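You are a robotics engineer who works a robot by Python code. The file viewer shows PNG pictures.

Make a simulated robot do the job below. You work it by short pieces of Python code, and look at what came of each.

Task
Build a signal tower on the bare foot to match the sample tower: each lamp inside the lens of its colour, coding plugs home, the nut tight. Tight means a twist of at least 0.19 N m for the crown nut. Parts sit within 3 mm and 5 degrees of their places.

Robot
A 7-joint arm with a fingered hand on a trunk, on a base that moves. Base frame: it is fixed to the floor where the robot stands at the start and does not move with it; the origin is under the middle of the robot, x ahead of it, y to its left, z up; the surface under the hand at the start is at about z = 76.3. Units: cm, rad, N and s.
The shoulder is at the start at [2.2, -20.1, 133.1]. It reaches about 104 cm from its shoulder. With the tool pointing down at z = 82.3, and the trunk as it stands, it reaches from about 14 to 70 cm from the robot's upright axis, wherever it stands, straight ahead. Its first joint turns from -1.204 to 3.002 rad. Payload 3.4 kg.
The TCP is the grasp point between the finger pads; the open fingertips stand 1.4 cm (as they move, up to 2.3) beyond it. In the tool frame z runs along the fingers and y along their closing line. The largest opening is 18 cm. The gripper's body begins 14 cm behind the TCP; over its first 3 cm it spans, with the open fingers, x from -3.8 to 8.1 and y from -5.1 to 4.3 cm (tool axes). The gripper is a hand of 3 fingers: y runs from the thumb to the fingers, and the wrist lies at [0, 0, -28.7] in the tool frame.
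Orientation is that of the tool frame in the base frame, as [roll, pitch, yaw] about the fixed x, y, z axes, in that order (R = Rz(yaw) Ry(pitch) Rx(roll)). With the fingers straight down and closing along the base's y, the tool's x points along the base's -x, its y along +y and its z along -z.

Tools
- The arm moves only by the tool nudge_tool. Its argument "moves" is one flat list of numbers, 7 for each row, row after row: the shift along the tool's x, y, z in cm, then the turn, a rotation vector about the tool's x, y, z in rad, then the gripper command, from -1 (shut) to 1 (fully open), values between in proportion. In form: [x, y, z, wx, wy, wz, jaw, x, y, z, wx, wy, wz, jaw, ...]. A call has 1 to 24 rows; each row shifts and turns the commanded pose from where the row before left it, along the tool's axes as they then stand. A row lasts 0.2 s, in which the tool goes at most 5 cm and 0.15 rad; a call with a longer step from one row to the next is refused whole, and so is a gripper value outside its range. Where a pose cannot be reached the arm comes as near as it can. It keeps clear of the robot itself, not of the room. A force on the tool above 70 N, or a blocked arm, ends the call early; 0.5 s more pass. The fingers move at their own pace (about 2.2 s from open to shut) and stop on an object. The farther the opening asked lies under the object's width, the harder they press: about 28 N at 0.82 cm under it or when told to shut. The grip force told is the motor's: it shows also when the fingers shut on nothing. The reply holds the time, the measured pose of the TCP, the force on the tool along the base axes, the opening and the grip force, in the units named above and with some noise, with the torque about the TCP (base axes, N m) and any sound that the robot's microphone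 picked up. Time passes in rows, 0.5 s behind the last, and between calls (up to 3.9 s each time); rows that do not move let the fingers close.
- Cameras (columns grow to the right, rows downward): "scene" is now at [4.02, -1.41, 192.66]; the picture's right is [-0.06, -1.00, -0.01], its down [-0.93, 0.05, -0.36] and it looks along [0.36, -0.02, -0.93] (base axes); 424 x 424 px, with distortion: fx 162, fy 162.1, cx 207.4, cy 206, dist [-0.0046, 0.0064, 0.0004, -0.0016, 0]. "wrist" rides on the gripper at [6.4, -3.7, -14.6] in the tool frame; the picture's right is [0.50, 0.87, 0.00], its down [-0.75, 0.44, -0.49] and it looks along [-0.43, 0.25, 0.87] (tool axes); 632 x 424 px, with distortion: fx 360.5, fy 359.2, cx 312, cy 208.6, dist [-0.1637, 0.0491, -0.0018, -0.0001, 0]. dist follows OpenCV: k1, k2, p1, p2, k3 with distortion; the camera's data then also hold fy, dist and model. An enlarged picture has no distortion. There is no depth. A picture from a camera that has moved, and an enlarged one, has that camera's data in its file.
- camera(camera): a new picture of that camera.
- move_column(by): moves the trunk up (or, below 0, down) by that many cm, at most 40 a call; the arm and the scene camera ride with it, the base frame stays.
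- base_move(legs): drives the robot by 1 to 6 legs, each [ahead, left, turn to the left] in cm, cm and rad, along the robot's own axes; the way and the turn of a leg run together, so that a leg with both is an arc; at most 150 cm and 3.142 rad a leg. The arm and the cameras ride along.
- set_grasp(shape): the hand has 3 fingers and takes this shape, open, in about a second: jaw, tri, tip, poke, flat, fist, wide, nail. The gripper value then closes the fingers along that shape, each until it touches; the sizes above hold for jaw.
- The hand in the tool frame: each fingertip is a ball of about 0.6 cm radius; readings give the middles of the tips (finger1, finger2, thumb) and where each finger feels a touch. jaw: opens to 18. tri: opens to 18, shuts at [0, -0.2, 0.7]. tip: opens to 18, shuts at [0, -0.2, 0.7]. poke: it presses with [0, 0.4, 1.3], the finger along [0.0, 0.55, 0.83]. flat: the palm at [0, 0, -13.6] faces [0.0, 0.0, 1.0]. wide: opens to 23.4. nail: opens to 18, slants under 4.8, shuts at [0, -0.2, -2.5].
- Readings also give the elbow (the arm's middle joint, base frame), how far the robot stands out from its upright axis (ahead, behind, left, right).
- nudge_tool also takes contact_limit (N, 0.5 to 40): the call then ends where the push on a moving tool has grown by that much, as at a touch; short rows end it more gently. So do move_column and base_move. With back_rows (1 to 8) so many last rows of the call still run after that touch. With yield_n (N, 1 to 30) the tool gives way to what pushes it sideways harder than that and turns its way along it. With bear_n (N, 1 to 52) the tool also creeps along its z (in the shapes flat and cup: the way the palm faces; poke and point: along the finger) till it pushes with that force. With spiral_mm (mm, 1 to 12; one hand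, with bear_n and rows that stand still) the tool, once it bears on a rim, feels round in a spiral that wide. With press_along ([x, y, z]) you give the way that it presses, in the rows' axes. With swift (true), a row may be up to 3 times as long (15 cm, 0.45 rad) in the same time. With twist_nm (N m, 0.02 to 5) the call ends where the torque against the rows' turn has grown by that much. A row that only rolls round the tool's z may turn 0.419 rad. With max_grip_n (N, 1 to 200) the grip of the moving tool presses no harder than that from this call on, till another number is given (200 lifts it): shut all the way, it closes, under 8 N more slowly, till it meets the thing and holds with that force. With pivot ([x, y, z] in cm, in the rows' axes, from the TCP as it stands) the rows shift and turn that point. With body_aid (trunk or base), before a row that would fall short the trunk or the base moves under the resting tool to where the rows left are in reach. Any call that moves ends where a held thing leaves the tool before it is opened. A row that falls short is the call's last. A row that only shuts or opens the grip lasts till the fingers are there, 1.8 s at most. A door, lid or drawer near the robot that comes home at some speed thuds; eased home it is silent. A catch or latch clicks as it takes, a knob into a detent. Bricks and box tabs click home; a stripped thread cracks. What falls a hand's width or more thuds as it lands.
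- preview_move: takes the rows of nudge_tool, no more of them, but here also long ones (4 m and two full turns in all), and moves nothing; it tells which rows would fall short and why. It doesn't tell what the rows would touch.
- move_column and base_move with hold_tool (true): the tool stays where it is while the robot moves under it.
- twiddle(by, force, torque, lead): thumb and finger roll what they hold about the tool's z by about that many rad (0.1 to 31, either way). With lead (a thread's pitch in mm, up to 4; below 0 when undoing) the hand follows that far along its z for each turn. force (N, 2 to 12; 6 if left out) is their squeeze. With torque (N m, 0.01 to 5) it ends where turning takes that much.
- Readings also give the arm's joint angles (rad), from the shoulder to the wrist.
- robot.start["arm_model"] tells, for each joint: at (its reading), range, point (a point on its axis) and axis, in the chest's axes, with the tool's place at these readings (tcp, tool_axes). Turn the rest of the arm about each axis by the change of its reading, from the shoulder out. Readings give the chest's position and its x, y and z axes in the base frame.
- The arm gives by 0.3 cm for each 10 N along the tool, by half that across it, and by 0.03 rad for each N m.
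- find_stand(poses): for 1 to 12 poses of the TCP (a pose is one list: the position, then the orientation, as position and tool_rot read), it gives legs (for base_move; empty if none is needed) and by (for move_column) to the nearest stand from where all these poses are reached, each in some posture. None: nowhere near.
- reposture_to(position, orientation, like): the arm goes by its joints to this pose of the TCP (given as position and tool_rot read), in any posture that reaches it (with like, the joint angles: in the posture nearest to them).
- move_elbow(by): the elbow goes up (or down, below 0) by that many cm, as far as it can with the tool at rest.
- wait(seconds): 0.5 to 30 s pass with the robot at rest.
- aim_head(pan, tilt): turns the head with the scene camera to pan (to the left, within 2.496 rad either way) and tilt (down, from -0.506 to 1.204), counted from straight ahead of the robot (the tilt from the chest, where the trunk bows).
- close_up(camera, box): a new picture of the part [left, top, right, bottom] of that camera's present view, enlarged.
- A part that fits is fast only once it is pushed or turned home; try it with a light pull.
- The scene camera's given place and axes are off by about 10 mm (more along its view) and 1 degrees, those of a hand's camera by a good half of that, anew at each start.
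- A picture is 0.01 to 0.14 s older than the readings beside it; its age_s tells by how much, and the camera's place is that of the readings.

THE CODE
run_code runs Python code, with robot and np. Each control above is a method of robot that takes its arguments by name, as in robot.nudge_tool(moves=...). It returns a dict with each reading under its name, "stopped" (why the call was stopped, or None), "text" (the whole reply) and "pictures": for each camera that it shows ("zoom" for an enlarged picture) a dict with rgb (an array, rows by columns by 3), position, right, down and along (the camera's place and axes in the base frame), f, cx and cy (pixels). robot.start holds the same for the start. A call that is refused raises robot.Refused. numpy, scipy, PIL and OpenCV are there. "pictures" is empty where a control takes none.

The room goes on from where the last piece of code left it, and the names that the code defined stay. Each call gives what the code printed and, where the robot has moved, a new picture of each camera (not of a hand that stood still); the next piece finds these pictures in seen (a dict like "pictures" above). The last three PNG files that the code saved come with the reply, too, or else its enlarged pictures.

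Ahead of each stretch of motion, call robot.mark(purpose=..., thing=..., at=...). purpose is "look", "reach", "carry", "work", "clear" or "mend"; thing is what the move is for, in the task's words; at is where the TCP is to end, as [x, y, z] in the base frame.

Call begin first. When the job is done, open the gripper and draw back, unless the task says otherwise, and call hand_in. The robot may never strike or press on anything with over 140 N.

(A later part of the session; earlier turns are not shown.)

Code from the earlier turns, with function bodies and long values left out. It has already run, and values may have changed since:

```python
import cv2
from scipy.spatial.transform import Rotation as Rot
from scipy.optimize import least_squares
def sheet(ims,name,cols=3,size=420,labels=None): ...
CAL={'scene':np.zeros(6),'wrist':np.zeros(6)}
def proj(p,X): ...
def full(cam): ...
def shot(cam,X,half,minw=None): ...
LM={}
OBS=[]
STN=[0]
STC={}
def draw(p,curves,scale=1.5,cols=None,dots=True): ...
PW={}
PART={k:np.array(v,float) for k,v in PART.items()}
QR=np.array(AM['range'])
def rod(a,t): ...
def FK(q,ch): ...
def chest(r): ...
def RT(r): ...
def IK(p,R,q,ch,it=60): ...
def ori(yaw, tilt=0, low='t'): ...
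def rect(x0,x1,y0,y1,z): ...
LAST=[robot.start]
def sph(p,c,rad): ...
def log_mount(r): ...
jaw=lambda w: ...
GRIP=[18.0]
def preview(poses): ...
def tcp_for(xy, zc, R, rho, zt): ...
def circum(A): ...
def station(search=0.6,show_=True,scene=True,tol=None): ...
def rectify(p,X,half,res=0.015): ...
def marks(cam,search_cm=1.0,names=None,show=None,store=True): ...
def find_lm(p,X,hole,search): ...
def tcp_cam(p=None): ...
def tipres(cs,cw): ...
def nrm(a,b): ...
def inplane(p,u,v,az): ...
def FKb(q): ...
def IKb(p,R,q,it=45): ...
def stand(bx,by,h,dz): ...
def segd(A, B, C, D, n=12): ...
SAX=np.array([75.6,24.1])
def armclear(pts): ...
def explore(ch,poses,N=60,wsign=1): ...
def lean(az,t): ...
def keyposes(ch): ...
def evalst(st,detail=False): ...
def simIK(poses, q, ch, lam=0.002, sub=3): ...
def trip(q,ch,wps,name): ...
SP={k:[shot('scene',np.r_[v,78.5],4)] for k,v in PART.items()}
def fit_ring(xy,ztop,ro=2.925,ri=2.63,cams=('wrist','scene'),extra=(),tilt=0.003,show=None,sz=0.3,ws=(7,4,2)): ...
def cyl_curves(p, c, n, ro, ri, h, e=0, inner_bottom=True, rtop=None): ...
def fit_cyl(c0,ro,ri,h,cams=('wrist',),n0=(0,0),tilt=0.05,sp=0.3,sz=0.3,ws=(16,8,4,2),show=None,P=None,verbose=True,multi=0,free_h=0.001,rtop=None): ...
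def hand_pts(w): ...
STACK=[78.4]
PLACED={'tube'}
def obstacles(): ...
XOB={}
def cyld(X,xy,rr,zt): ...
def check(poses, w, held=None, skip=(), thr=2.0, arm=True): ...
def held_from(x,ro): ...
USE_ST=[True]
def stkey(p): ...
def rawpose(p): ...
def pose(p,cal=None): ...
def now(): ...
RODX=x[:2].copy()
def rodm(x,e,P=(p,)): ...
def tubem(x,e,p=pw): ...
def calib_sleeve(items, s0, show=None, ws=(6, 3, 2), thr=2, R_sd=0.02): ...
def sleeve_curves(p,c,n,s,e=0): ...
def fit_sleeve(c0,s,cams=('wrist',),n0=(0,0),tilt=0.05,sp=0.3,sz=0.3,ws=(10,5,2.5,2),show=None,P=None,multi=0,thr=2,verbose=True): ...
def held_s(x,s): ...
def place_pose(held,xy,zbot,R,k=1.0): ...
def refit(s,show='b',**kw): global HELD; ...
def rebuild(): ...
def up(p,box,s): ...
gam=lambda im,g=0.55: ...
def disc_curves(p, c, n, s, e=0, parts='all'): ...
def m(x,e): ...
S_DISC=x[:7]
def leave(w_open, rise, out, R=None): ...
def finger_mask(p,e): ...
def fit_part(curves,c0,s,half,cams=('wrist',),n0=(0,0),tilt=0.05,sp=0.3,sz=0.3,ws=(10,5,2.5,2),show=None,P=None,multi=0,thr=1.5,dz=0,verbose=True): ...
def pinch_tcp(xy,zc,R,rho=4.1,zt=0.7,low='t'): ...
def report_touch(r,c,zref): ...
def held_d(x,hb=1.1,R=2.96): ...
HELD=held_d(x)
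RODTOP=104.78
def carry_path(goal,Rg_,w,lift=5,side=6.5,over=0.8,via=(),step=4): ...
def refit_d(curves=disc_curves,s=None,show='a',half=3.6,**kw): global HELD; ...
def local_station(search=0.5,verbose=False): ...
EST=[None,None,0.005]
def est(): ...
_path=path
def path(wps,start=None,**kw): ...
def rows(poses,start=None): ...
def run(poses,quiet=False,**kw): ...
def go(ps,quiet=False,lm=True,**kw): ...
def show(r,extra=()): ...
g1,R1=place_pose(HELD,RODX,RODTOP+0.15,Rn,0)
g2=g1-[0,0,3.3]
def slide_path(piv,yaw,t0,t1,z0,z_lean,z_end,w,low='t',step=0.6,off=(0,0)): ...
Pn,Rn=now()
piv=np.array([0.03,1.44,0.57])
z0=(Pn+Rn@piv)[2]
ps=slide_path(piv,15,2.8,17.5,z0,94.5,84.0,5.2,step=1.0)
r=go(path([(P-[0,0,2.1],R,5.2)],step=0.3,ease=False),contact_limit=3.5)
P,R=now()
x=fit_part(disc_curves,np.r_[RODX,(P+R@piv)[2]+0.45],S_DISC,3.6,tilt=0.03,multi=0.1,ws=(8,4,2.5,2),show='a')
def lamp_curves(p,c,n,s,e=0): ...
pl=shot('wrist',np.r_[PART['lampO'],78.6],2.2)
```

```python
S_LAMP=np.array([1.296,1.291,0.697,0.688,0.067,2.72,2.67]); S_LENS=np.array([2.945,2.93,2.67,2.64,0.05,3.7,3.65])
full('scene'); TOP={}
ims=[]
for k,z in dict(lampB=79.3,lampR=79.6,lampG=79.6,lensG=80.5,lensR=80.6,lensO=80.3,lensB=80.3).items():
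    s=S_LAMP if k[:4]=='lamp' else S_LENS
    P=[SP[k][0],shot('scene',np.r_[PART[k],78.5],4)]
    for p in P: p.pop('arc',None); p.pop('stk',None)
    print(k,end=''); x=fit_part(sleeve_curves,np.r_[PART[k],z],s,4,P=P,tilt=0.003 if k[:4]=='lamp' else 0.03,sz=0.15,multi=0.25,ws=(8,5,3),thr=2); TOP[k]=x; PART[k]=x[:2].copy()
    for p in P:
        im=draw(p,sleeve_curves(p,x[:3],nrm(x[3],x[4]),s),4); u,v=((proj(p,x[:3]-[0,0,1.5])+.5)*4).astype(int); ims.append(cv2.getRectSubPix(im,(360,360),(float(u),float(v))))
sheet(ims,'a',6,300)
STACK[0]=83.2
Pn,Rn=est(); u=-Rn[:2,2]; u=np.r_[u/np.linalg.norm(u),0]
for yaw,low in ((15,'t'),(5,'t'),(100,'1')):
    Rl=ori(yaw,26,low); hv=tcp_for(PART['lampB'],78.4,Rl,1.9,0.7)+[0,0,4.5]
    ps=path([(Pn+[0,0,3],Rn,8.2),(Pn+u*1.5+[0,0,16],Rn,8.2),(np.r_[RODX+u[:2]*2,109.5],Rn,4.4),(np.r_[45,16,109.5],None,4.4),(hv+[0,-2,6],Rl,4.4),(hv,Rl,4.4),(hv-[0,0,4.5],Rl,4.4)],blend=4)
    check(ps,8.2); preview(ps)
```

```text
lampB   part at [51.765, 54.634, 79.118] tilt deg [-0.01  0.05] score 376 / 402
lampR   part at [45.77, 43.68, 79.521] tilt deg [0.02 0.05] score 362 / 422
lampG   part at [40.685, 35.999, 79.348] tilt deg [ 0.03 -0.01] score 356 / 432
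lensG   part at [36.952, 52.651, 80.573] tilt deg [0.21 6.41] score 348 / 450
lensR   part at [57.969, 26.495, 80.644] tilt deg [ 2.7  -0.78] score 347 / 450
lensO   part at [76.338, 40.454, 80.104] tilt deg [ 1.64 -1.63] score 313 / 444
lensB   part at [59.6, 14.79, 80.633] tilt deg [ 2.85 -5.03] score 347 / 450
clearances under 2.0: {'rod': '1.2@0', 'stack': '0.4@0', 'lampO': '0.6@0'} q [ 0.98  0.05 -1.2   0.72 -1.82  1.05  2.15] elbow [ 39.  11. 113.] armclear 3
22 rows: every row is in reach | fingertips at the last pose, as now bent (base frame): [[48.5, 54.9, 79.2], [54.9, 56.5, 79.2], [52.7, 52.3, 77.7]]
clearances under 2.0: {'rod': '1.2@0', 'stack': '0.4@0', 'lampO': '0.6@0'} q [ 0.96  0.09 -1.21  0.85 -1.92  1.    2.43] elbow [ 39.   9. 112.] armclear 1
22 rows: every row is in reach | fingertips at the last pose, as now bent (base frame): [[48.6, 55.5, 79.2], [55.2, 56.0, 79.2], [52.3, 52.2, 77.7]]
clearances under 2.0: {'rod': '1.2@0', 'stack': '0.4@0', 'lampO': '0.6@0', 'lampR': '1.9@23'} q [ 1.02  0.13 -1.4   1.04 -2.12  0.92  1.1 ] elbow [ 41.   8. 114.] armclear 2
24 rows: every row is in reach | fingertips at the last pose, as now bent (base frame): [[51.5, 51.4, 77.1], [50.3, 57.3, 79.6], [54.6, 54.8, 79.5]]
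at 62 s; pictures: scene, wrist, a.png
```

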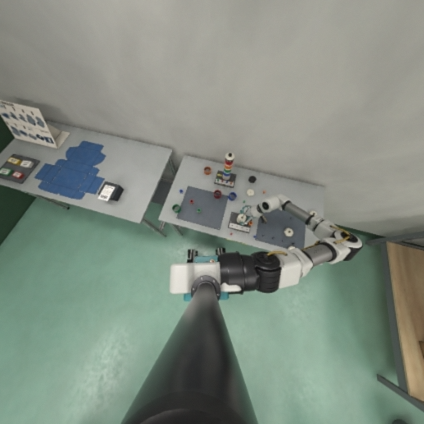

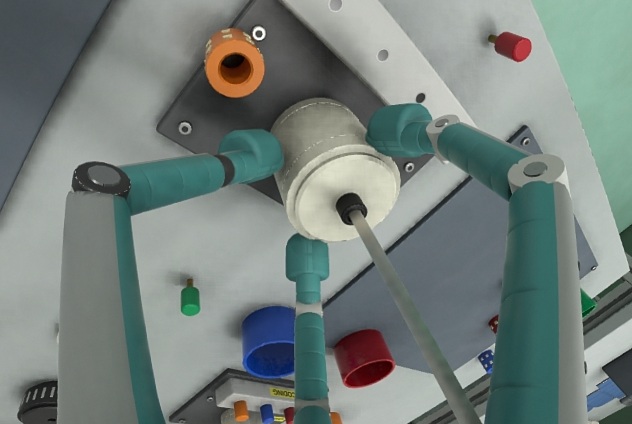

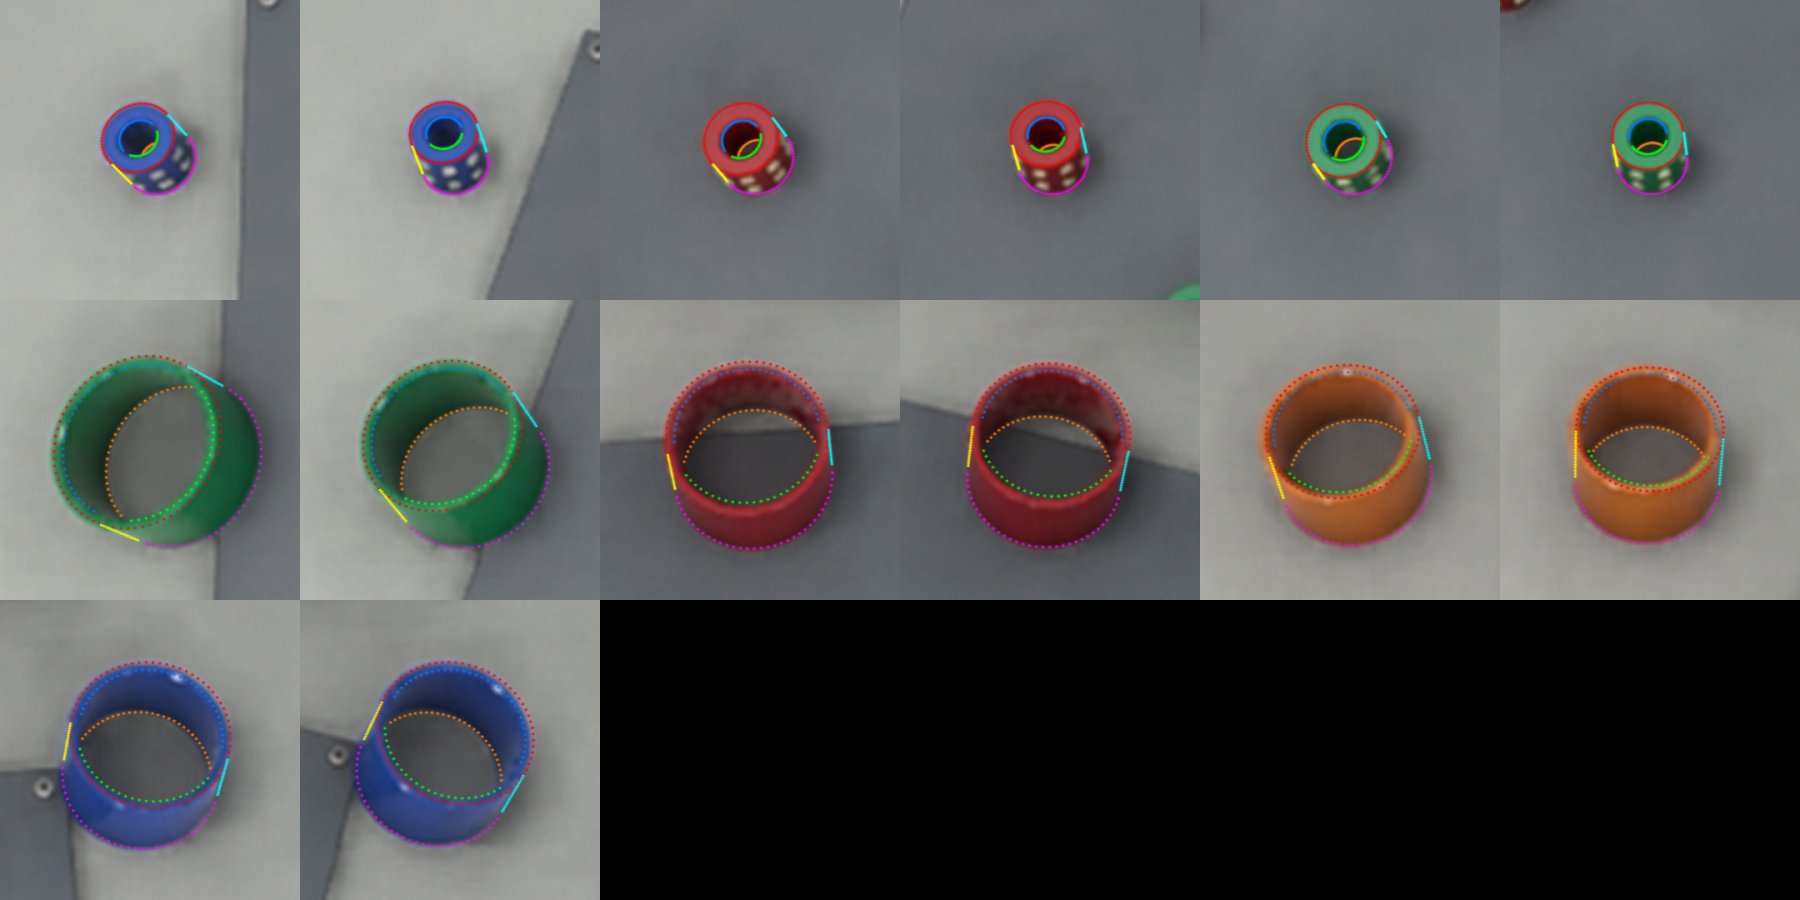

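```python
def raise_elbow(q,ch,dz):
    P,R,pts,_=FK(q,ch); z1=pts[3,2]+dz; q=np.array(q,float)
    for k in range(400):
        Pp,RR,pts,axs=FK(q,ch)
        if (pts[3,2]-z1)*np.sign(dz)>=0: break
        J=np.vstack([np.cross(axs,Pp-pts).T/30,axs.T]); nv=np.linalg.svd(J)[2][-1]
        g=FK(q+1e-3*nv,ch)[2][3,2]-pts[3,2]; q,_=IK(P,R,q+0.02*nv*np.sign(g*dz),ch,5)
    return q
def armdist(pts):
    C=np.r_[RODX,76.];D=np.r_[RODX,RODTOP]
    return np.minimum(segd(pts[:,1],pts[:,3],C,D,25),segd(pts[:,3],pts[:,4]+(pts[:,4]-pts[:,3])*0.8,C,D,25))
ch=chest(LAST[0]); q=np.array(LAST[0]['joint angles'])
topP=np.r_[RODX+u[:2]*2.5,109.5]
up_=path([(Pn+[0,0,3],Rn,8.2),(Pn+u*1.0+[0,0,16],Rn,8.2),(topP,Rn,4.4)]); qt=simIK(up_,q,ch)[-1][0]; print(qt,FK(qt,ch)[2][3])
for dz in (0,2,4,6,8):
    q2=raise_elbow(qt,ch,dz) if dz else qt
    for k,yaw,t in (('lampB',10,26),('lampG',10,26),('lensG',0,23)):
        Rl=ori(yaw,t,'t'); hv=tcp_for(PART[k],78.4,Rl,1.9,0.7)+[0,0,4.5]
        ps=path([(np.r_[45,16,109.5],None,4.4),(hv+[0,-2,6],Rl,4.4),(hv,Rl,4.4),(hv-[0,0,4.5],Rl,4.4)],start=(topP,Rn),blend=4)
        s=simIK(ps,q2,ch); Q=np.array([a for a,e in s]); pts=FKb(Q)[2]@ch[1].T+ch[0]
        print(dz,k,q2[:3],'->',Q[-1],'elbow',pts[-1,3].round(0),'dist to rod %.1f'%armdist(pts).min(),'err %.1f'%max(e for a,e in s))
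```

```text
[ 1.06  1.53 -0.99  2.06 -1.31  1.46  2.17] [ 26.08 -35.6  132.88]
0 lampB [ 1.06  1.53 -0.99] -> [ 0.97  0.07 -1.21  0.79 -1.87  1.02  2.29] elbow [ 39.  10. 112.] dist to rod 10.5 err 0.0
0 lampG [ 1.06  1.53 -0.99] -> [ 0.78  0.62 -1.27  1.65 -2.    1.02  2.64] elbow [ 38. -12. 110.] dist to rod 2.4 err 0.0
0 lensG [ 1.06  1.53 -0.99] -> [ 0.65  0.12 -1.01  1.42 -2.44  1.29  2.87] elbow [ 32.   6. 104.] dist to rod 5.7 err 0.0
2 lampB [ 2.51  1.53 -2.47] -> [ 1.34  0.04 -2.2   0.83 -0.85  0.62  2.19] elbow [ 43.  13. 123.] dist to rod 19.3 err 0.0
2 lampG [ 2.51  1.53 -2.47] -> [ 1.6   0.37 -2.47  1.63 -1.38  0.23  2.8 ] elbow [ 47.   0. 132.] dist to rod 16.5 err 0.0
2 lensG [ 2.51  1.53 -2.47] -> [ 1.61 -0.12 -2.54  1.32 -1.01  0.26  2.97] elbow [ 42.  18. 132.] dist to rod 28.8 err 2.1
4 lampB [ 2.56  1.52 -2.54] -> [ 1.35  0.04 -2.22  0.83 -0.82  0.61  2.19] elbow [ 43.  13. 123.] dist to rod 19.5 err 0.0
4 lampG [ 2.56  1.52 -2.54] -> [ 1.61  0.36 -2.5   1.63 -1.35  0.21  2.78] elbow [ 47.   1. 132.] dist to rod 16.7 err 0.0
4 lensG [ 2.56  1.52 -2.54] -> [ 1.61 -0.12 -2.54  1.32 -1.01  0.26  2.97] elbow [ 42.  18. 132.] dist to rod 28.8 err 2.1
6 lampB [ 2.56  1.52 -2.54] -> [ 1.35  0.04 -2.22  0.83 -0.82  0.61  2.19] elbow [ 43.  13. 123.] dist to rod 19.5 err 0.0
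6 lampG [ 2.56  1.52 -2.54] -> [ 1.61  0.36 -2.5   1.63 -1.35  0.21  2.78] elbow [ 47.   1. 132.] dist to rod 16.7 err 0.0
6 lensG [ 2.56  1.52 -2.54] -> [ 1.61 -0.12 -2.54  1.32 -1.01  0.26  2.97] elbow [ 42.  18. 132.] dist to rod 28.8 err 2.1
8 lampB [ 2.56  1.52 -2.54] -> [ 1.35  0.04 -2.22  0.83 -0.82  0.61  2.19] elbow [ 43.  13. 123.] dist to rod 19.5 err 0.0
8 lampG [ 2.56  1.52 -2.54] -> [ 1.61  0.36 -2.5   1.63 -1.35  0.21  2.78] elbow [ 47.   1. 132.] dist to rod 16.7 err 0.0
8 lensG [ 2.56  1.52 -2.54] -> [ 1.61 -0.12 -2.54  1.32 -1.01  0.26  2.97] elbow [ 42.  18. 132.] dist to rod 28.8 err 2.1
at 62 s; pictures: none, as the robot has not moved
```

```python
def armcheck(ps):
    ch=chest(LAST[0]); s=simIK(ps,LAST[0]['joint angles'],ch); Q=np.array([a for a,e in s]); pts=FKb(Q)[2]@ch[1].T+ch[0]
    Cs=np.r_[SAX,76.];Ds=np.r_[SAX,105.]
    print('arm: q',Q[-1],'elbow',pts[-1,3].round(0),'rod %.1f'%armdist(pts).min(),'sample %.1f'%min(segd(pts[:,3],pts[:,5],Cs,Ds).min(),99),'err %.1f'%max(e for a,e in s),'max j2 %.2f'%Q[:,1].max())
Pn,Rn=est(); Rl=ori(5,26,'t'); gl=tcp_for(PART['lampB'],78.0,Rl,1.9,0.7); hv=gl+[0,0,18]
Rtop=ori(5,18,'t')
ps=path([(Pn+[0,0,3],Rn,8.2),(Pn+u*0.8+[0,0,16],Rn,8.2),(np.r_[RODX+u[:2]*1.5,108],Rtop,4.6),(np.r_[44,12,110.5],Rtop,4.6),(np.r_[48,36,107],Rl,4.6),(hv,Rl,4.6)],blend=3)
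check(ps,8.2,arm=False); armcheck(ps); preview(ps)
robot.mark(purpose='clear',thing='first lamp disc',at=(Pn+[0,0,16]).tolist())
r=run([(Pn,Rn,8.2)])
robot.mark(purpose='reach',thing='blue lamp',at=gl.tolist())
r=go(ps)
```

```text
clearances under 2.0: {'rod': '1.2@0', 'stack': '0.4@0', 'lampO': '0.6@0'} 
arm: q [ 1.18  0.18 -1.2   1.15 -1.85  1.25  2.67] elbow [ 44.   7. 120.] rod 14.9 sample 31.1 err 0.0 max j2 1.55
20 rows: every row is in reach | fingertips at the last pose, as now bent (base frame): [[48.5, 55.4, 96.8], [55.1, 55.9, 96.8], [52.2, 52.1, 95.3]]
t 62.6 | F [0.3, -0.6, -0.1] | grip 8.24/0.1N | tips [[4.14, 2.39, 0.62], [-4.2, 2.42, 0.74], [0.02, -4.72, 0.65]] | q [0.721, 1.335, -1.276, 1.859, -1.637, 0.944, 2.082] | mean force [-0.29, -0.46, 0.69]
t 67.5 | F [-0.6, 0.7, 0.0] | grip 4.74/0.1N | tips [[2.63, 1.52, 0.7], [-2.47, 1.56, 0.67], [-0.02, -2.99, 0.69]] | q [1.178, 0.188, -1.194, 1.164, -1.859, 1.255, 2.686]
   at [52.04 54.08 96.68] miss [ 0.24 -0.15  0.05] mrad [ 1.9  3.1 -2. ] marks 1 elbow [43.82, 6.66, 119.48]
at 68 s; pictures: scene, wrist, 829_zoom.png
```

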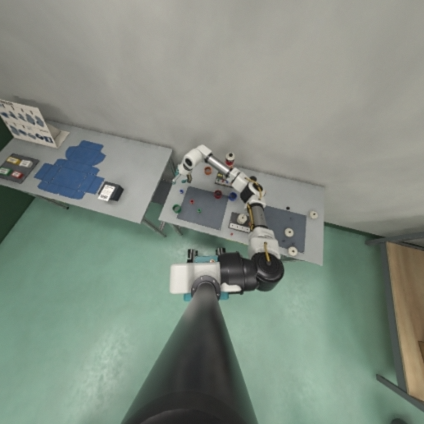

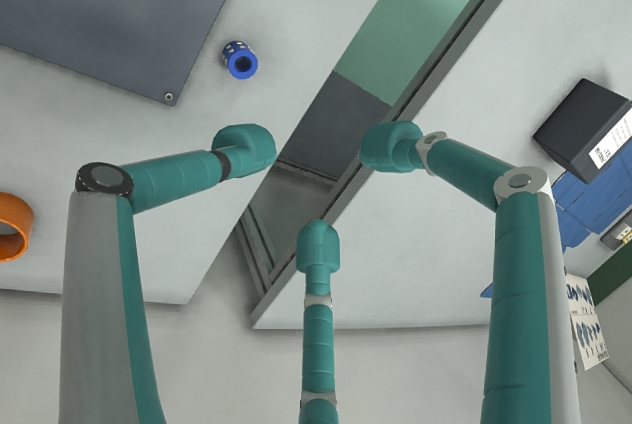

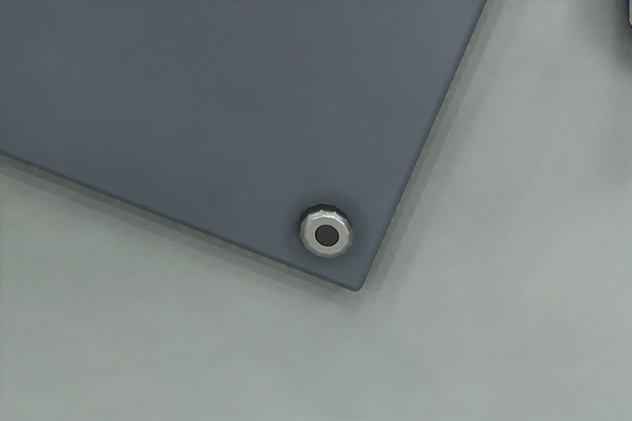

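```python
ch=chest(LAST[0]); q=np.array(LAST[0]['joint angles'])
def trip(q,wps,name,verbose=True):
    P,R,_,_=FK(q,ch); ps=path([(p,Rr,None) for p,Rr in wps],start=(P,R)); s=simIK(ps,q,ch); Q=np.array([a for a,e in s])
    pts=FKb(Q)[2]@ch[1].T+ch[0]
    if verbose: print('  %-7s'%name,len(ps),Q[-1],'elbow',pts[-1,3].round(0),'err %.1f'%max(e for a,e in s),'margin %.2f'%np.minimum(Q-QR[:,0],QR[:,1]-Q).min(),'rod %.0f'%armdist(pts).min(),'j2max %.2f'%Q[:,1].max()); return Q[-1]
for dz in (8,11):
    q2=raise_elbow(q,ch,dz); print(dz,q2)
    R5=ori(5,24); top=(np.r_[RODX,109],R5)
    q2=trip(q2,[(gl,Rl)],'lampB'); q2=trip(q2,[(gl+[0,0,8],Rl),(np.r_[44,12,110],R5),top,(np.r_[RODX,86],R5)],'seat')
    q2=trip(q2,[top,(np.r_[55,11,100],R5),(np.r_[PART['lensB'],80],R5)],'lensB'); q2=trip(q2,[(np.r_[50,8,110],R5),top,(np.r_[RODX,86],R5)],'seat')
    Rv=ori(10,0); q2=trip(q2,[(np.r_[45,-8,92],R5),(np.r_[PART['discC'],78.5],Rv)],'discC'); q2=trip(q2,[(np.r_[44,-4,108],Rv),(np.r_[RODX,107],Rv),(np.r_[RODX,87],ori(10,17))],'seat')
    q2=trip(q2,[top,(np.r_[44,12,110],R5),(np.r_[PART['lampG'],90],ori(20,24)),(np.r_[PART['lampG'],79],ori(20,24))],'lampG'); q2=trip(q2,[(np.r_[44,12,110],R5),top,(np.r_[RODX,90],R5)],'seat')
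    q2=trip(q2,[top,(np.r_[44,12,110],R5),(np.r_[PART['lensG'],90],ori(25,20)),(np.r_[PART['lensG'],80],ori(25,20))],'lensG'); q2=trip(q2,[(np.r_[44,12,110],R5),top,(np.r_[RODX,90],R5)],'seat')
```

```text
8 [ 1.44  0.22 -1.66  1.16 -1.47  0.98  2.71]
  lampB   6 [ 1.16  0.12 -1.7   0.86 -1.48  0.79  2.47] elbow [ 42.  10. 117.] err 0.0 margin 0.31 rod 14 j2max 0.21
  seat    21 [ 1.32  1.45 -1.96  1.93 -1.43  0.72  2.12] elbow [ 28. -34. 130.] err 0.0 margin 0.21 rod 15 j2max 1.61
  lensB   15 [ 1.2   0.96 -1.81  1.33 -1.2   0.77  1.96] elbow [ 40. -21. 124.] err 0.0 margin 0.40 rod 22 j2max 1.61
  seat    15 [ 1.37  1.45 -2.01  1.93 -1.42  0.71  2.11] elbow [ 29. -34. 130.] err 0.0 margin 0.40 rod 23 j2max 1.61
  discC   11 [ 1.31  1.68 -2.09  1.52 -1.47  0.78  1.53] elbow [ 20. -37. 132.] err 0.0 margin 0.47 rod 33 j2max 1.74
  seat    17 [ 1.23  1.4  -1.76  1.97 -1.59  0.91  2.24] elbow [ 30. -33. 130.] err 0.0 margin 0.36 rod 29 j2max 1.78
  lampG   18 [ 1.13  0.6  -1.72  1.58 -1.71  0.83  2.51] elbow [ 44.  -8. 118.] err 0.0 margin 0.35 rod 8 j2max 1.60
  seat    16 [ 1.26  1.51 -1.78  1.99 -1.43  0.82  2.15] elbow [ 27. -35. 131.] err 0.0 margin 0.39 rod 9 j2max 1.61
  lensG   20 [ 1.18  0.13 -1.72  1.22 -1.69  0.95  2.56] elbow [ 43.  10. 118.] err 0.0 margin 0.19 rod 14 j2max 1.61
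  seat    19 [ 1.29  1.51 -1.82  1.99 -1.43  0.82  2.15] elbow [ 27. -35. 131.] err 0.0 margin 0.22 rod 14 j2max 1.61
11 [ 1.53  0.21 -1.83  1.16 -1.32  0.89  2.69]
  lampB   6 [ 1.22  0.11 -1.86  0.87 -1.33  0.72  2.45] elbow [ 43.  11. 119.] err 0.0 margin 0.33 rod 15 j2max 0.20
  seat    21 [ 1.55  1.44 -2.21  1.93 -1.4   0.68  2.11] elbow [ 29. -33. 131.] err 0.0 margin 0.22 rod 17 j2max 1.61
  lensB   15 [ 1.33  0.94 -2.03  1.35 -1.06  0.68  1.91] elbow [ 41. -20. 126.] err 0.0 margin 0.38 rod 23 j2max 1.62
  seat    15 [ 1.62  1.43 -2.29  1.93 -1.39  0.67  2.1 ] elbow [ 29. -33. 132.] err 0.0 margin 0.28 rod 24 j2max 1.62
  discC   11 [ 1.61  1.71 -2.34  1.52 -1.52  0.83  1.53] elbow [ 19. -38. 131.] err 0.0 margin 0.22 rod 33 j2max 1.77
  seat    17 [ 1.46  1.39 -2.01  1.97 -1.56  0.86  2.24] elbow [ 31. -32. 131.] err 0.0 margin 0.28 rod 29 j2max 1.80
  lampG   18 [ 1.27  0.57 -1.93  1.58 -1.6   0.7   2.53] elbow [ 45.  -7. 122.] err 0.0 margin 0.35 rod 11 j2max 1.60
  seat    16 [ 1.52  1.5  -2.06  1.99 -1.42  0.8   2.15] elbow [ 27. -34. 132.] err 0.0 margin 0.38 rod 12 j2max 1.61
  lensG   20 [ 1.29  0.1  -1.91  1.22 -1.53  0.83  2.57] elbow [ 44.  11. 121.] err 0.0 margin 0.19 rod 18 j2max 1.62
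  seat    19 [ 1.58  1.5  -2.12  1.99 -1.41  0.8   2.14] elbow [ 27. -34. 132.] err 0.0 margin 0.21 rod 18 j2max 1.61
at 68 s; pictures: none, as the robot has not moved
```

```python
r=robot.move_elbow(by=11); show(r,['elbow']); LAST[0]=r
local_station(); P,R=now(); print(P,EST[0]); EST[0]=0.3*EST[0]+0.7*P; EST[1]=R; EST[2]=0.006
x=fit_part(sleeve_curves,TOP['lampB'][:3],S_LAMP,2.3,dz=-1.3,tilt=0.002,sz=0.08,multi=0.2,ws=(10,5,3,2),thr=2,show='a'); XL=x
gl=tcp_for(x[:2],x[2]-1.0,Rl,1.87,0.7); print(gl)
ps=path([(gl+[0,0,4],Rl,4.6),(gl,Rl,4.6)]); check(ps,4.6,arm=False); armcheck(ps)
```

```text
t 69.0 | F [0.6, -0.1, -0.7] | grip 4.74/0.1N | tips [[2.63, 1.52, 0.7], [-2.47, 1.56, 0.67], [-0.02, -2.99, 0.69]] | q [1.529, 0.208, -1.834, 1.162, -1.311, 0.88, 2.693] | elbow [46.14, 7.53, 130.67]
[52.03 54.09 96.68] [52.03 54.08 96.68]
   part at [51.841, 54.701, 78.964] tilt deg [ 0.18 -0.02] score 195 / 210
[51.88 54.3  78.59]
clearances under 2.0: {'lampB': '0.7@5'} 
arm: q [ 1.22  0.1  -1.86  0.85 -1.32  0.71  2.45] elbow [ 43.  11. 119.] rod 15.5 sample 27.2 err 0.0 max j2 0.21
at 69 s; pictures: scene, wrist, a.png
```

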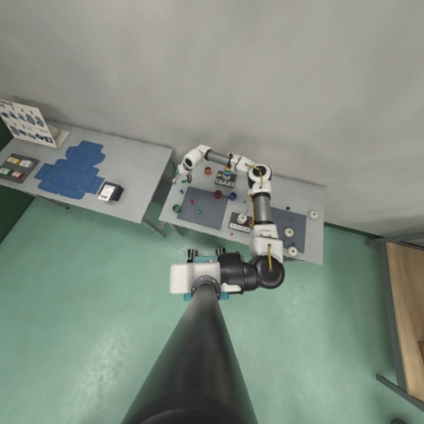

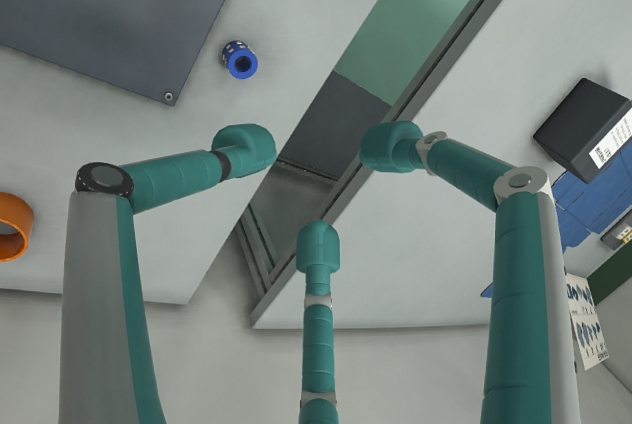

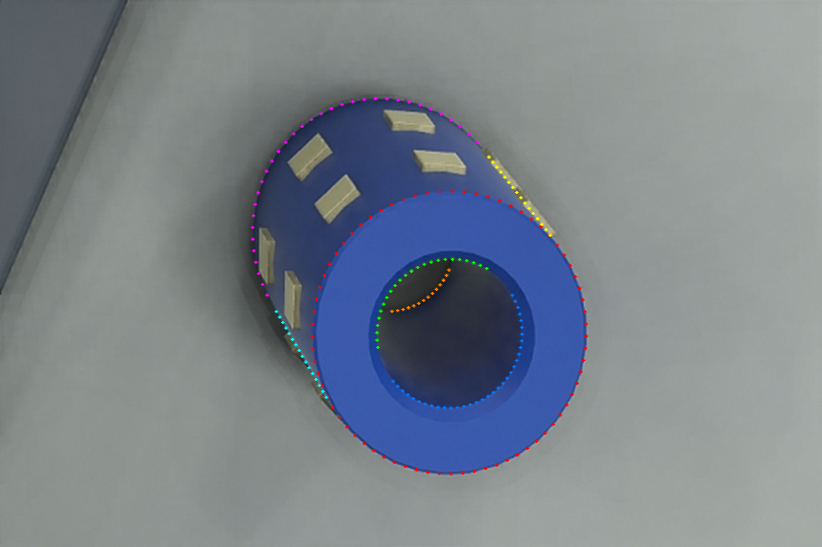

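```python
Rl=ori(5,25,'t'); gl=tcp_for(x[:2],79.0-0.85,Rl,1.87,0.7)
r=go(path([(gl+[0,0,5],Rl,4.2),(gl+[0,0,0.45],Rl,4.2)],step=4))
x=fit_part(sleeve_curves,XL[:3],S_LAMP,2.3,dz=-1.3,tilt=0.002,sz=0.15,multi=0.2,ws=(12,6,3,2),thr=2,show='a'); XL=x; report_touch(r,x,x[2]-2.75)
print(tcp_for(x[:2],x[2]-0.85,Rl,1.87,0.7),EST[0])
```

```text
t 70.7 | F [0.2, 0.3, -0.1] | grip 4.19/0.1N | tips [[2.26, 1.34, 0.67], [-2.37, 1.41, 0.72], [0.01, -2.7, 0.68]] | q [1.241, 0.08, -1.868, 0.845, -1.335, 0.738, 2.478]
   at [51.92 54.5  79.12] miss [ 0.05  0.18 -0.12] mrad [-0.1 -1.9  1. ] marks 1 elbow [42.9, 11.35, 119.6]
   part at [51.921, 54.76, 78.815] tilt deg [0.05 0.06] score 152 / 196
   fingertips radius [2.6  2.69 2.42] height [3.01 3.   1.3 ]
[51.96 54.37 78.6 ] [51.91 54.44 79.15]
at 71 s; pictures: scene, wrist, a.png
```

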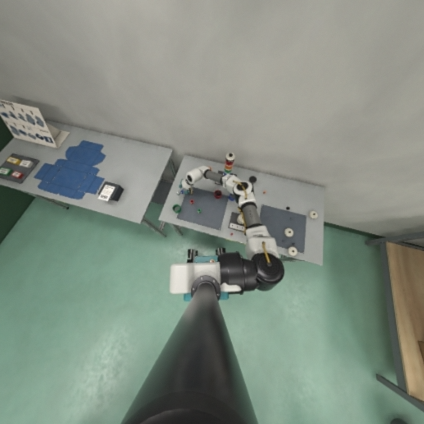

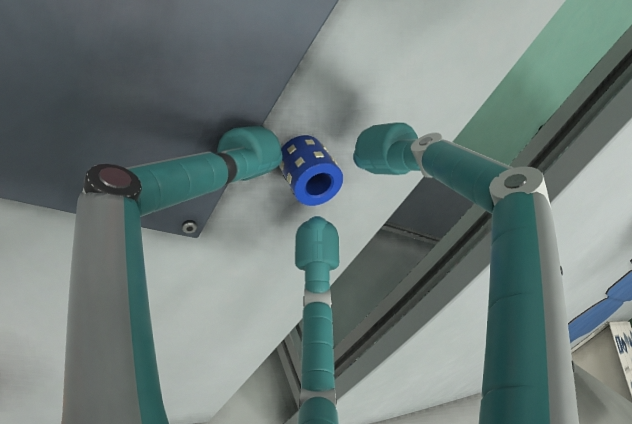

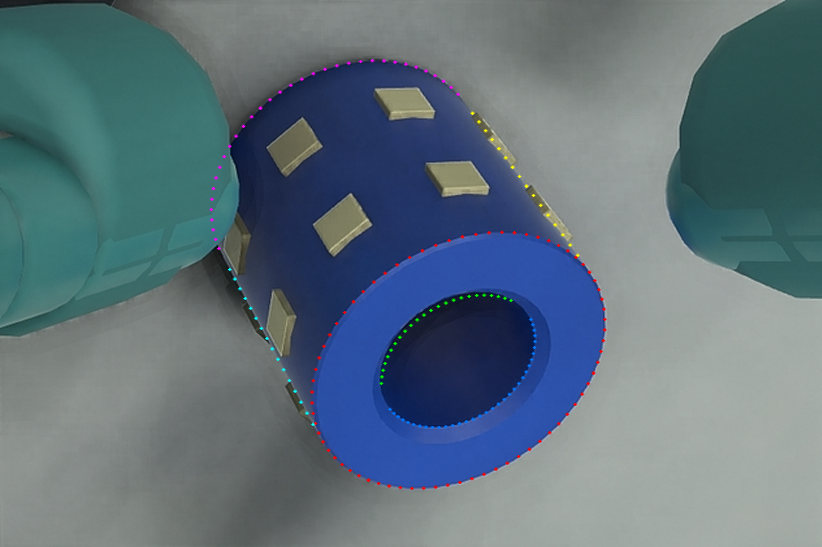

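```python
g=np.array([51.93,54.38,78.74])
r=go([(g,Rl,3.3),(g,Rl,0.0)],max_grip_n=8)
x=fit_part(sleeve_curves,XL[:3],S_LAMP,2.3,dz=-1.3,tilt=0.08,sz=0.15,multi=0.15,ws=(12,6,3,2),thr=2,show='a'); report_touch(r,x,x[2]-2.75)
HELD=held_s(x,S_LAMP); print(HELD, np.degrees(np.arccos(-HELD[1][2])))
```

```text
t 72.1 | F [-0.1, 0.2, -0.2] | grip 2.5/7.4N | tips [[1.63, 0.88, 0.74], [-1.64, 0.89, 0.6], [0.03, -1.57, 0.63]] | q [1.232, 0.077, -1.866, 0.831, -1.332, 0.737, 2.468] | touch [[1.2, 0.84, 0.57], [-1.28, 0.76, 0.59], [0.0, -1.12, 0.78]]
   at [52.06 54.5  78.78] miss [0.13 0.12 0.04] mrad [-0.7 -2.1 -0.4] marks 1 elbow [42.57, 11.31, 119.31]
   part at [52.014, 54.849, 78.909] tilt deg [-0.26 -3.86] score 123 / 196
   fingertips radius [1.78 1.8  1.51] height [2.32 2.46 1.39]
   touch radius [1.35 1.42 1.04] height [2.46 2.41 1.44]
(array([-0.01, -0.62,  2.6 ]), array([ 0.01,  0.36, -0.93]), np.float64(1.296), np.float64(2.75)) 21.14053557992697
at 72 s; pictures: scene, wrist, a.png
```

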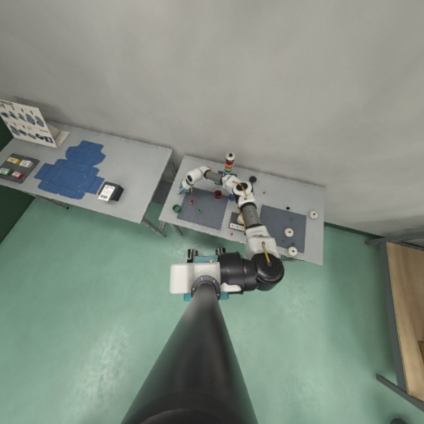

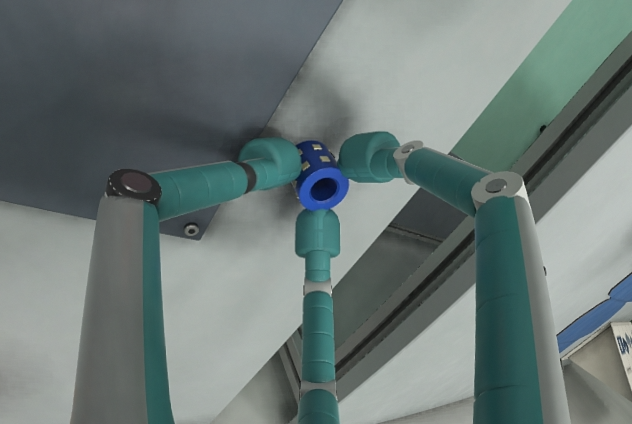

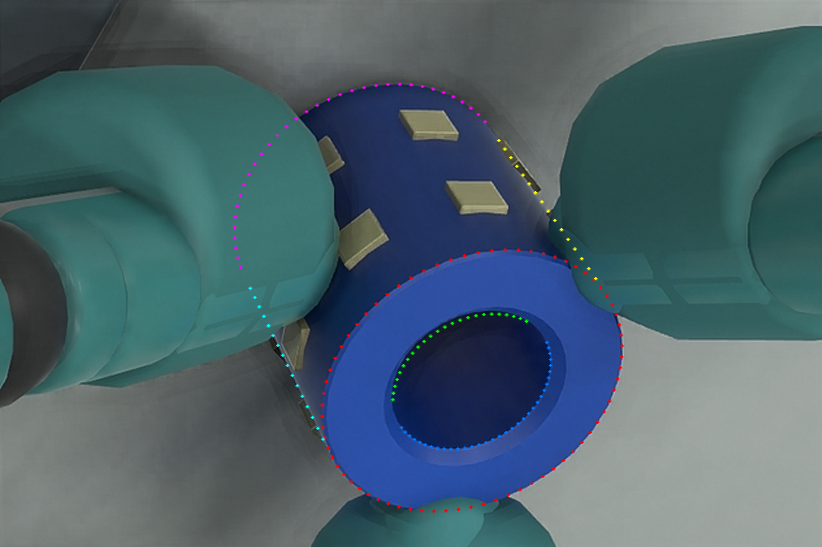

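```python
PLACED.add('lampB')
def carry_path(goal,Rg_,w,lift=5,side=6.5,over=0.8,via=(),step=4):
    Pn,Rn=est(); prev=via[-1][0] if via else Pn
    d=(goal-prev)[:2]; d/=np.linalg.norm(d)
    return path([(Pn+[0,0,lift],Rn,w)]+list(via)+[(goal-np.r_[d*side,-over-0.8],Rg_,w),(goal+[0,0,over],Rg_,w),(goal,Rg_,w)],step=step,blend=2.5)
def refit(s,show='a',half=None,**kw):
    global HELD
    P,R=now(); c=P+R@(HELD[0]+HELD[1]*HELD[3]); n=R@HELD[1]
    x=fit_part(sleeve_curves,c,s,half or max(s[0]*1.2,s[5]*0.65)+0.5,dz=-s[5]/2,n0=n[:2]/n[2],show=show,**{**dict(multi=0.1,ws=(8,4,2.5,2),tilt=0.08,thr=2),**kw}); HELD=held_s(x,s); b=P+R@HELD[0]
    print('   bottom centre',np.round(b,3).tolist(),'off the rod',np.round(b[:2]-RODX,3).tolist(),'in tool',HELD[0],HELD[1],'lean %.1f'%np.degrees(np.arccos(-HELD[1][2]))); return x
Pn,Rn=est(); g1,R1=place_pose(HELD,RODX+[0.15,-0.1],RODTOP+0.9,Rn,0.75)
ps=carry_path(g1,R1,0,side=5,over=0.6); check(ps,2.5,HELD,arm=False); armcheck(ps); preview(ps)
robot.mark(purpose='carry',thing='blue lamp',at=place_pose(HELD,RODX,83.2,R1,0)[0].tolist())
r=go(ps); x=refit(S_LAMP)
```

```text
clearances under 2.0: {'rod': '1.8@16', 'held-rod': '1.2@17'} 
arm: q [ 1.9   1.6  -1.9   2.11 -1.29  1.31  2.31] elbow [ 24. -36. 133.] rod 17.1 sample 27.4 err 0.0 max j2 1.60
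18 rows: every row is in reach | fingertips at the last pose, as now bent (base frame): [[42.0, 4.6, 108.1], [45.2, 4.9, 108.2], [43.8, 2.4, 107.3]]
t 76.4 | F [-0.2, 0.6, -0.4] | grip 2.49/7.9N | tips [[1.5, 0.97, 0.67], [-1.63, 0.99, 0.58], [0.0, -1.5, 0.6]] | q [1.798, 1.583, -1.796, 2.129, -1.302, 1.295, 2.339] | touch [[1.09, 0.73, 0.67], [-1.23, 0.79, 0.58], [-0.03, -1.12, 0.78]]
   at [ 43.65   3.55 108.42] miss [-0.16 -0.13  0.1 ] mrad [ 4.7 -3.6  0.2] marks 6 elbow [24.43, -36.18, 133.65]
   part at [43.664, 3.948, 108.567] tilt deg [ 0.5  -2.63] score 114 / 196
   bottom centre [43.64, 4.074, 105.82] off the rod [0.029, -0.11] in tool [-0.05 -0.51  2.6 ] [-0.    0.34 -0.94] lean 19.7
at 76 s; pictures: scene, wrist, a.png
```

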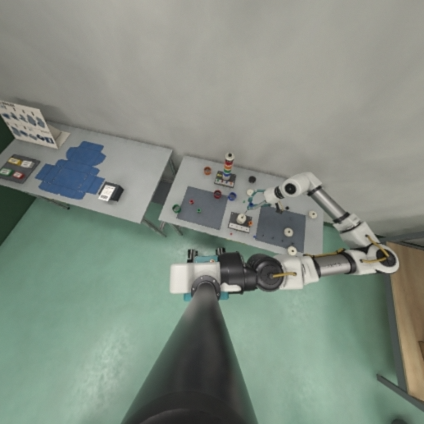

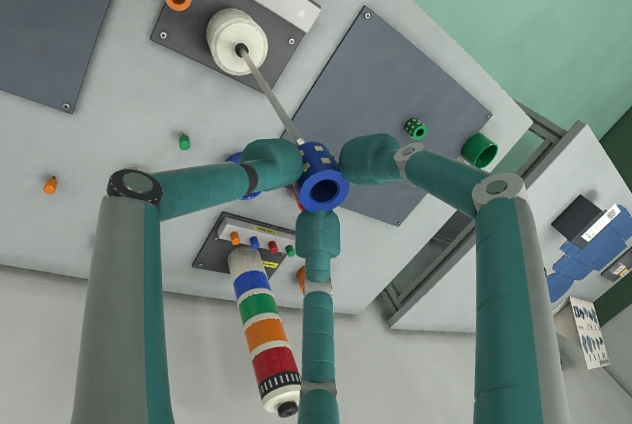

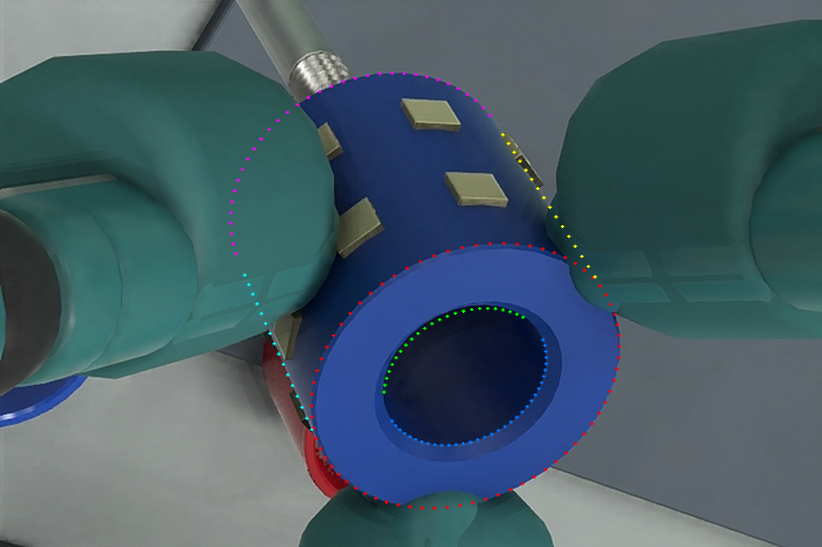

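```python
Pn,Rn=est()
def mid_pose(held,xy,zbot,R,k,f=0.4):
    p,R2=place_pose(held,xy,zbot,R,k); n=R2@held[1]; p[:2]-=n[:2]*held[3]*f; return p,R2
p1,R1=mid_pose(HELD,RODX,RODTOP-0.8,Rn,0.3,0.2); p2,_=mid_pose(HELD,RODX,84.8,R1,0,0.3)
ps=path([(p1,R1,0)],step=1,ease=False)+path([(p2,R1,0)],start=(p1,R1),step=3); check(ps,2.5,skip=('stack',),arm=False); armcheck(ps)
r=go(ps); x=refit(S_LAMP)
```

```text
clearances under 2.0: {'rod': '0.8@2'} 
arm: q [ 1.49  1.43 -2.08  1.96 -1.49  0.76  2.21] elbow [ 29. -34. 131.] rod 31.4 sample 44.7 err 0.0 max j2 1.59
t 78.9 | F [0.1, 0.3, 0.1] | grip 2.48/8.1N | tips [[1.5, 0.97, 0.67], [-1.63, 0.99, 0.58], [0.0, -1.5, 0.6]] | q [1.421, 1.443, -1.984, 1.981, -1.511, 0.803, 2.244] | touch [[1.04, 0.82, 0.67], [-1.32, 0.75, 0.59], [0.06, -1.11, 0.79]]
   at [43.71  3.54 87.4 ] miss [ 0.1  -0.18 -0.01] mrad [-0.4  1.7  0.3] marks 7 elbow [28.68, -34.02, 130.37]
   part at [43.717, 3.945, 87.548] tilt deg [ 0.18 -2.52] score 105 / 196
   bottom centre [43.708, 4.066, 84.801] off the rod [0.097, -0.119] in tool [-0.05 -0.47  2.61] [ 0.    0.33 -0.95] lean 19.0
at 79 s; pictures: scene, wrist, a.png
```

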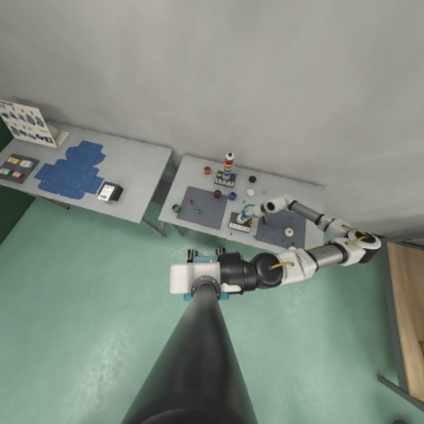

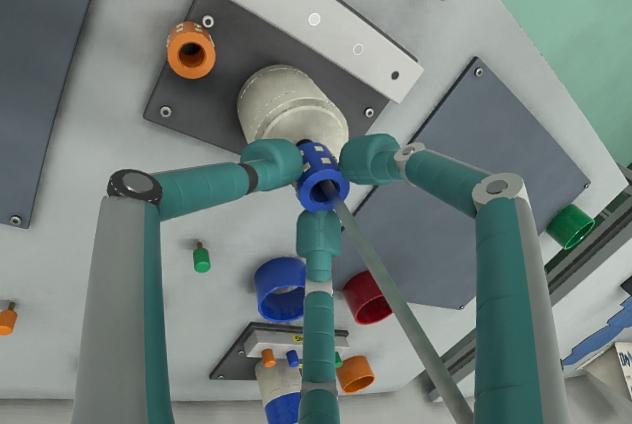

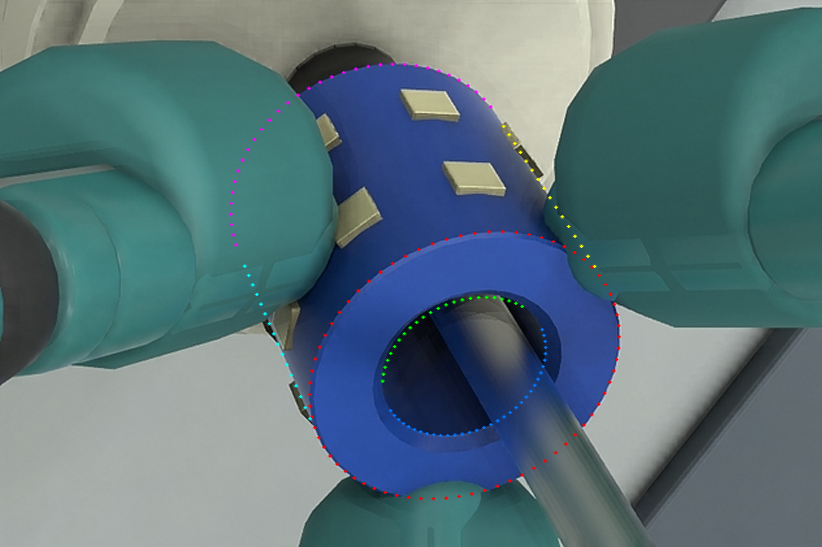

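```python
def seat(zfrom,zto,w,k=0.3,limit=3,step=0.3,xy=None,**kw):
    Pn,Rn=est(); p1,R1=place_pose(HELD,RODX if xy is None else xy,zfrom,Rn,k)
    ps=path([(p1,R1,w)],step=0.5,ease=False)+path([(p1-[0,0,zfrom-zto],R1,w)],start=(p1,R1),step=step,ease=False)
    return go(ps,contact_limit=limit,**kw)
r=seat(84.45,82.85,0,k=0.3); x=refit(S_LAMP)
```

```text
STOP stopped in row 7: the force on the tool changed by as much as was aske | t 81.0 | F [0.2, -0.2, 0.3] | grip 2.32/7.9N | tips [[1.5, 0.97, 0.67], [-1.63, 0.99, 0.58], [0.01, -1.55, 0.67]] | q [1.396, 1.405, -2.004, 1.958, -1.546, 0.764, 2.272] | touch [[1.06, 0.91, 0.62], [-1.3, 0.85, 0.66], [-0.05, -1.16, 0.83]] | heard snap
   at [43.55  3.81 85.84] miss [-0.05  0.11 -0.  ] mrad [-2.6 -0.7  0.5] marks 6 elbow [29.91, -33.44, 130.54]
   part at [43.568, 4.223, 85.993] tilt deg [ 0.1  -0.79] score 109 / 196
   bottom centre [43.564, 4.261, 83.243] off the rod [-0.048, 0.076] in tool [-0.05 -0.5   2.59] [ 0.    0.34 -0.94] lean 19.8
at 81 s; pictures: scene, wrist, a.png
```

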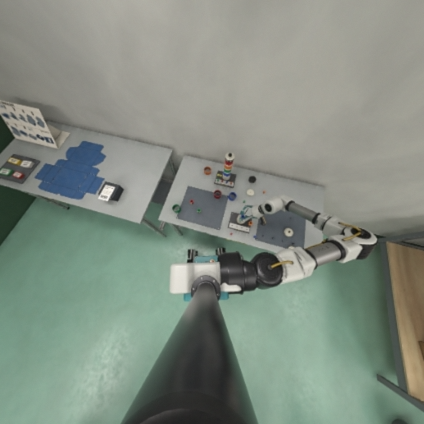

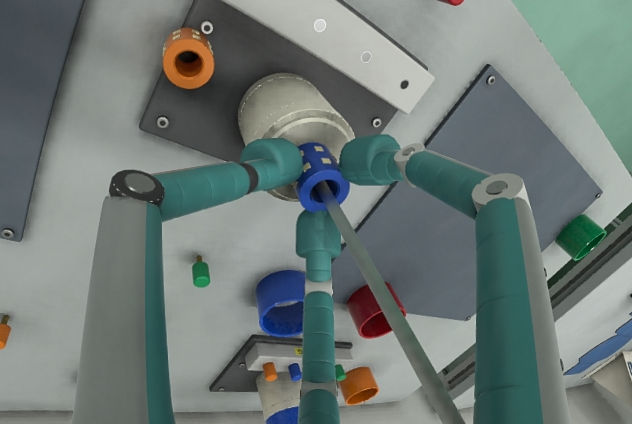

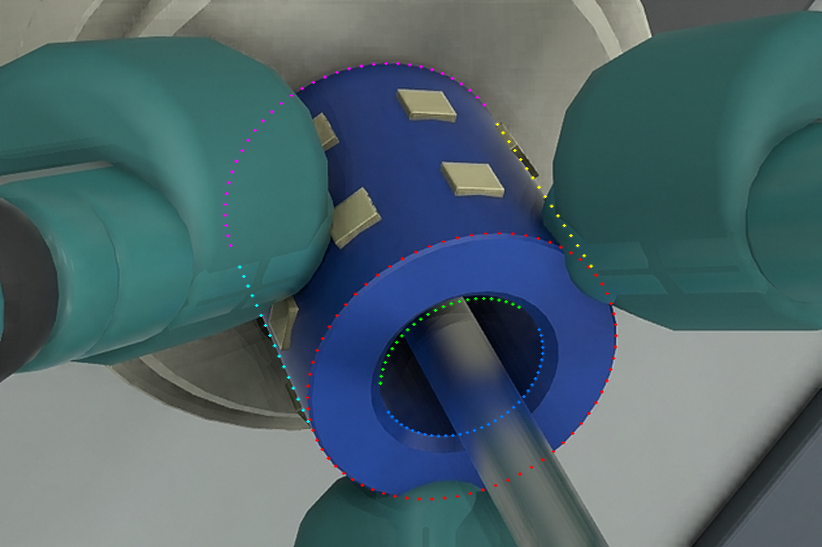

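```python
def axis_rot(n):
    ax=np.cross([0,0,1],n); s=np.linalg.norm(ax); return rod(ax/s,np.arcsin(s)) if s>1e-6 else np.eye(3)
def grasp_pose(x,depth,yaw,lean_,rho,low='t'):
    # x: top centre and tilt; the tips' middle lies depth under the top, along the part's axis
    A=axis_rot(nrm(x[3],x[4])); R=ori(yaw,lean_,low); p=tcp_for([0,0],-depth,R,rho,0.68)
    return x[:3]+A@p,A@R
XOB['lamp']=(RODX,1.35,86.0)
gB,RB_=grasp_pose(TOP['lensB'],1.15,30,23.5,3.55)
Pn,Rn=est(); u=-Rn[:2,2]; u=np.r_[u/np.linalg.norm(u),0]
ps=path([(Pn+[0,0,3.2]+u*0.3,Rn,4.2),(Pn+u*5+[1.5,0,4.5],Rn,4.2),(np.array([55,1,90.5]),ori(25,26),7.8),(gB+[0,0,7.5],RB_,7.8),(gB+[0,0,4.2],RB_,7.8)],blend=2.5)
check(ps,4.2,arm=False); check(ps,7.8,arm=False); armcheck(ps); preview(ps)
robot.mark(purpose='clear',thing='blue lamp',at=(Pn+u*5+[0,0,4.5]).tolist())
r=run([(Pn,Rn,4.2)])
robot.mark(purpose='reach',thing='blue lens',at=gB.tolist())
r=go(ps)
x=fit_part(sleeve_curves,TOP['lensB'][:3],S_LENS,4,dz=-1.8,n0=TOP['lensB'][3:5],tilt=0.05,sz=0.2,multi=0.25,ws=(12,6,3,2),thr=2,show='a',cams=('wrist','scene'))
```

```text
clearances under 2.0: {'rod': '1.1@0', 'stack': '0.4@0', 'lensB': '0.3@9', 'lamp': '0.5@0'} 
clearances under 2.0: {'rod': '1.1@0', 'stack': '1.1@0', 'lensB': '0.6@9'} 
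arm: q [ 1.3   0.88 -1.91  1.16 -0.91  1.03  1.35] elbow [ 42. -18. 125.] rod 25.1 sample 23.9 err 0.0 max j2 1.53
10 rows: every row is in reach | fingertips at the last pose, as now bent (base frame): [[57.9, 14.9, 84.2], [60.6, 16.4, 84.2], [60.3, 13.8, 82.9]]
t 82.4 | F [0.2, -0.9, -0.3] | grip 4.3/0.1N | tips [[2.33, 1.41, 0.7], [-2.4, 1.43, 0.75], [0.03, -2.74, 0.71]] | q [1.396, 1.407, -2.004, 1.958, -1.545, 0.764, 2.271] | mean force [0.16, -0.01, 0.3]
t 85.0 | F [-0.3, -0.7, 0.2] | grip 7.74/0.0N | tips [[3.97, 2.24, 0.84], [-3.9, 2.26, 0.78], [0.02, -4.53, 0.67]] | q [1.269, 0.881, -1.847, 1.162, -0.96, 1.035, 1.384]
   at [59.83 14.74 84.18] miss [ 0.04  0.27 -0.09] mrad [1.2 0.5 0.5] marks 1 elbow [41.97, -18.36, 125.08]
   part at [59.748, 14.939, 80.175] tilt deg [ 1.04 -5.74] score 269 / 448
at 85 s; pictures: scene, wrist, a.png
```

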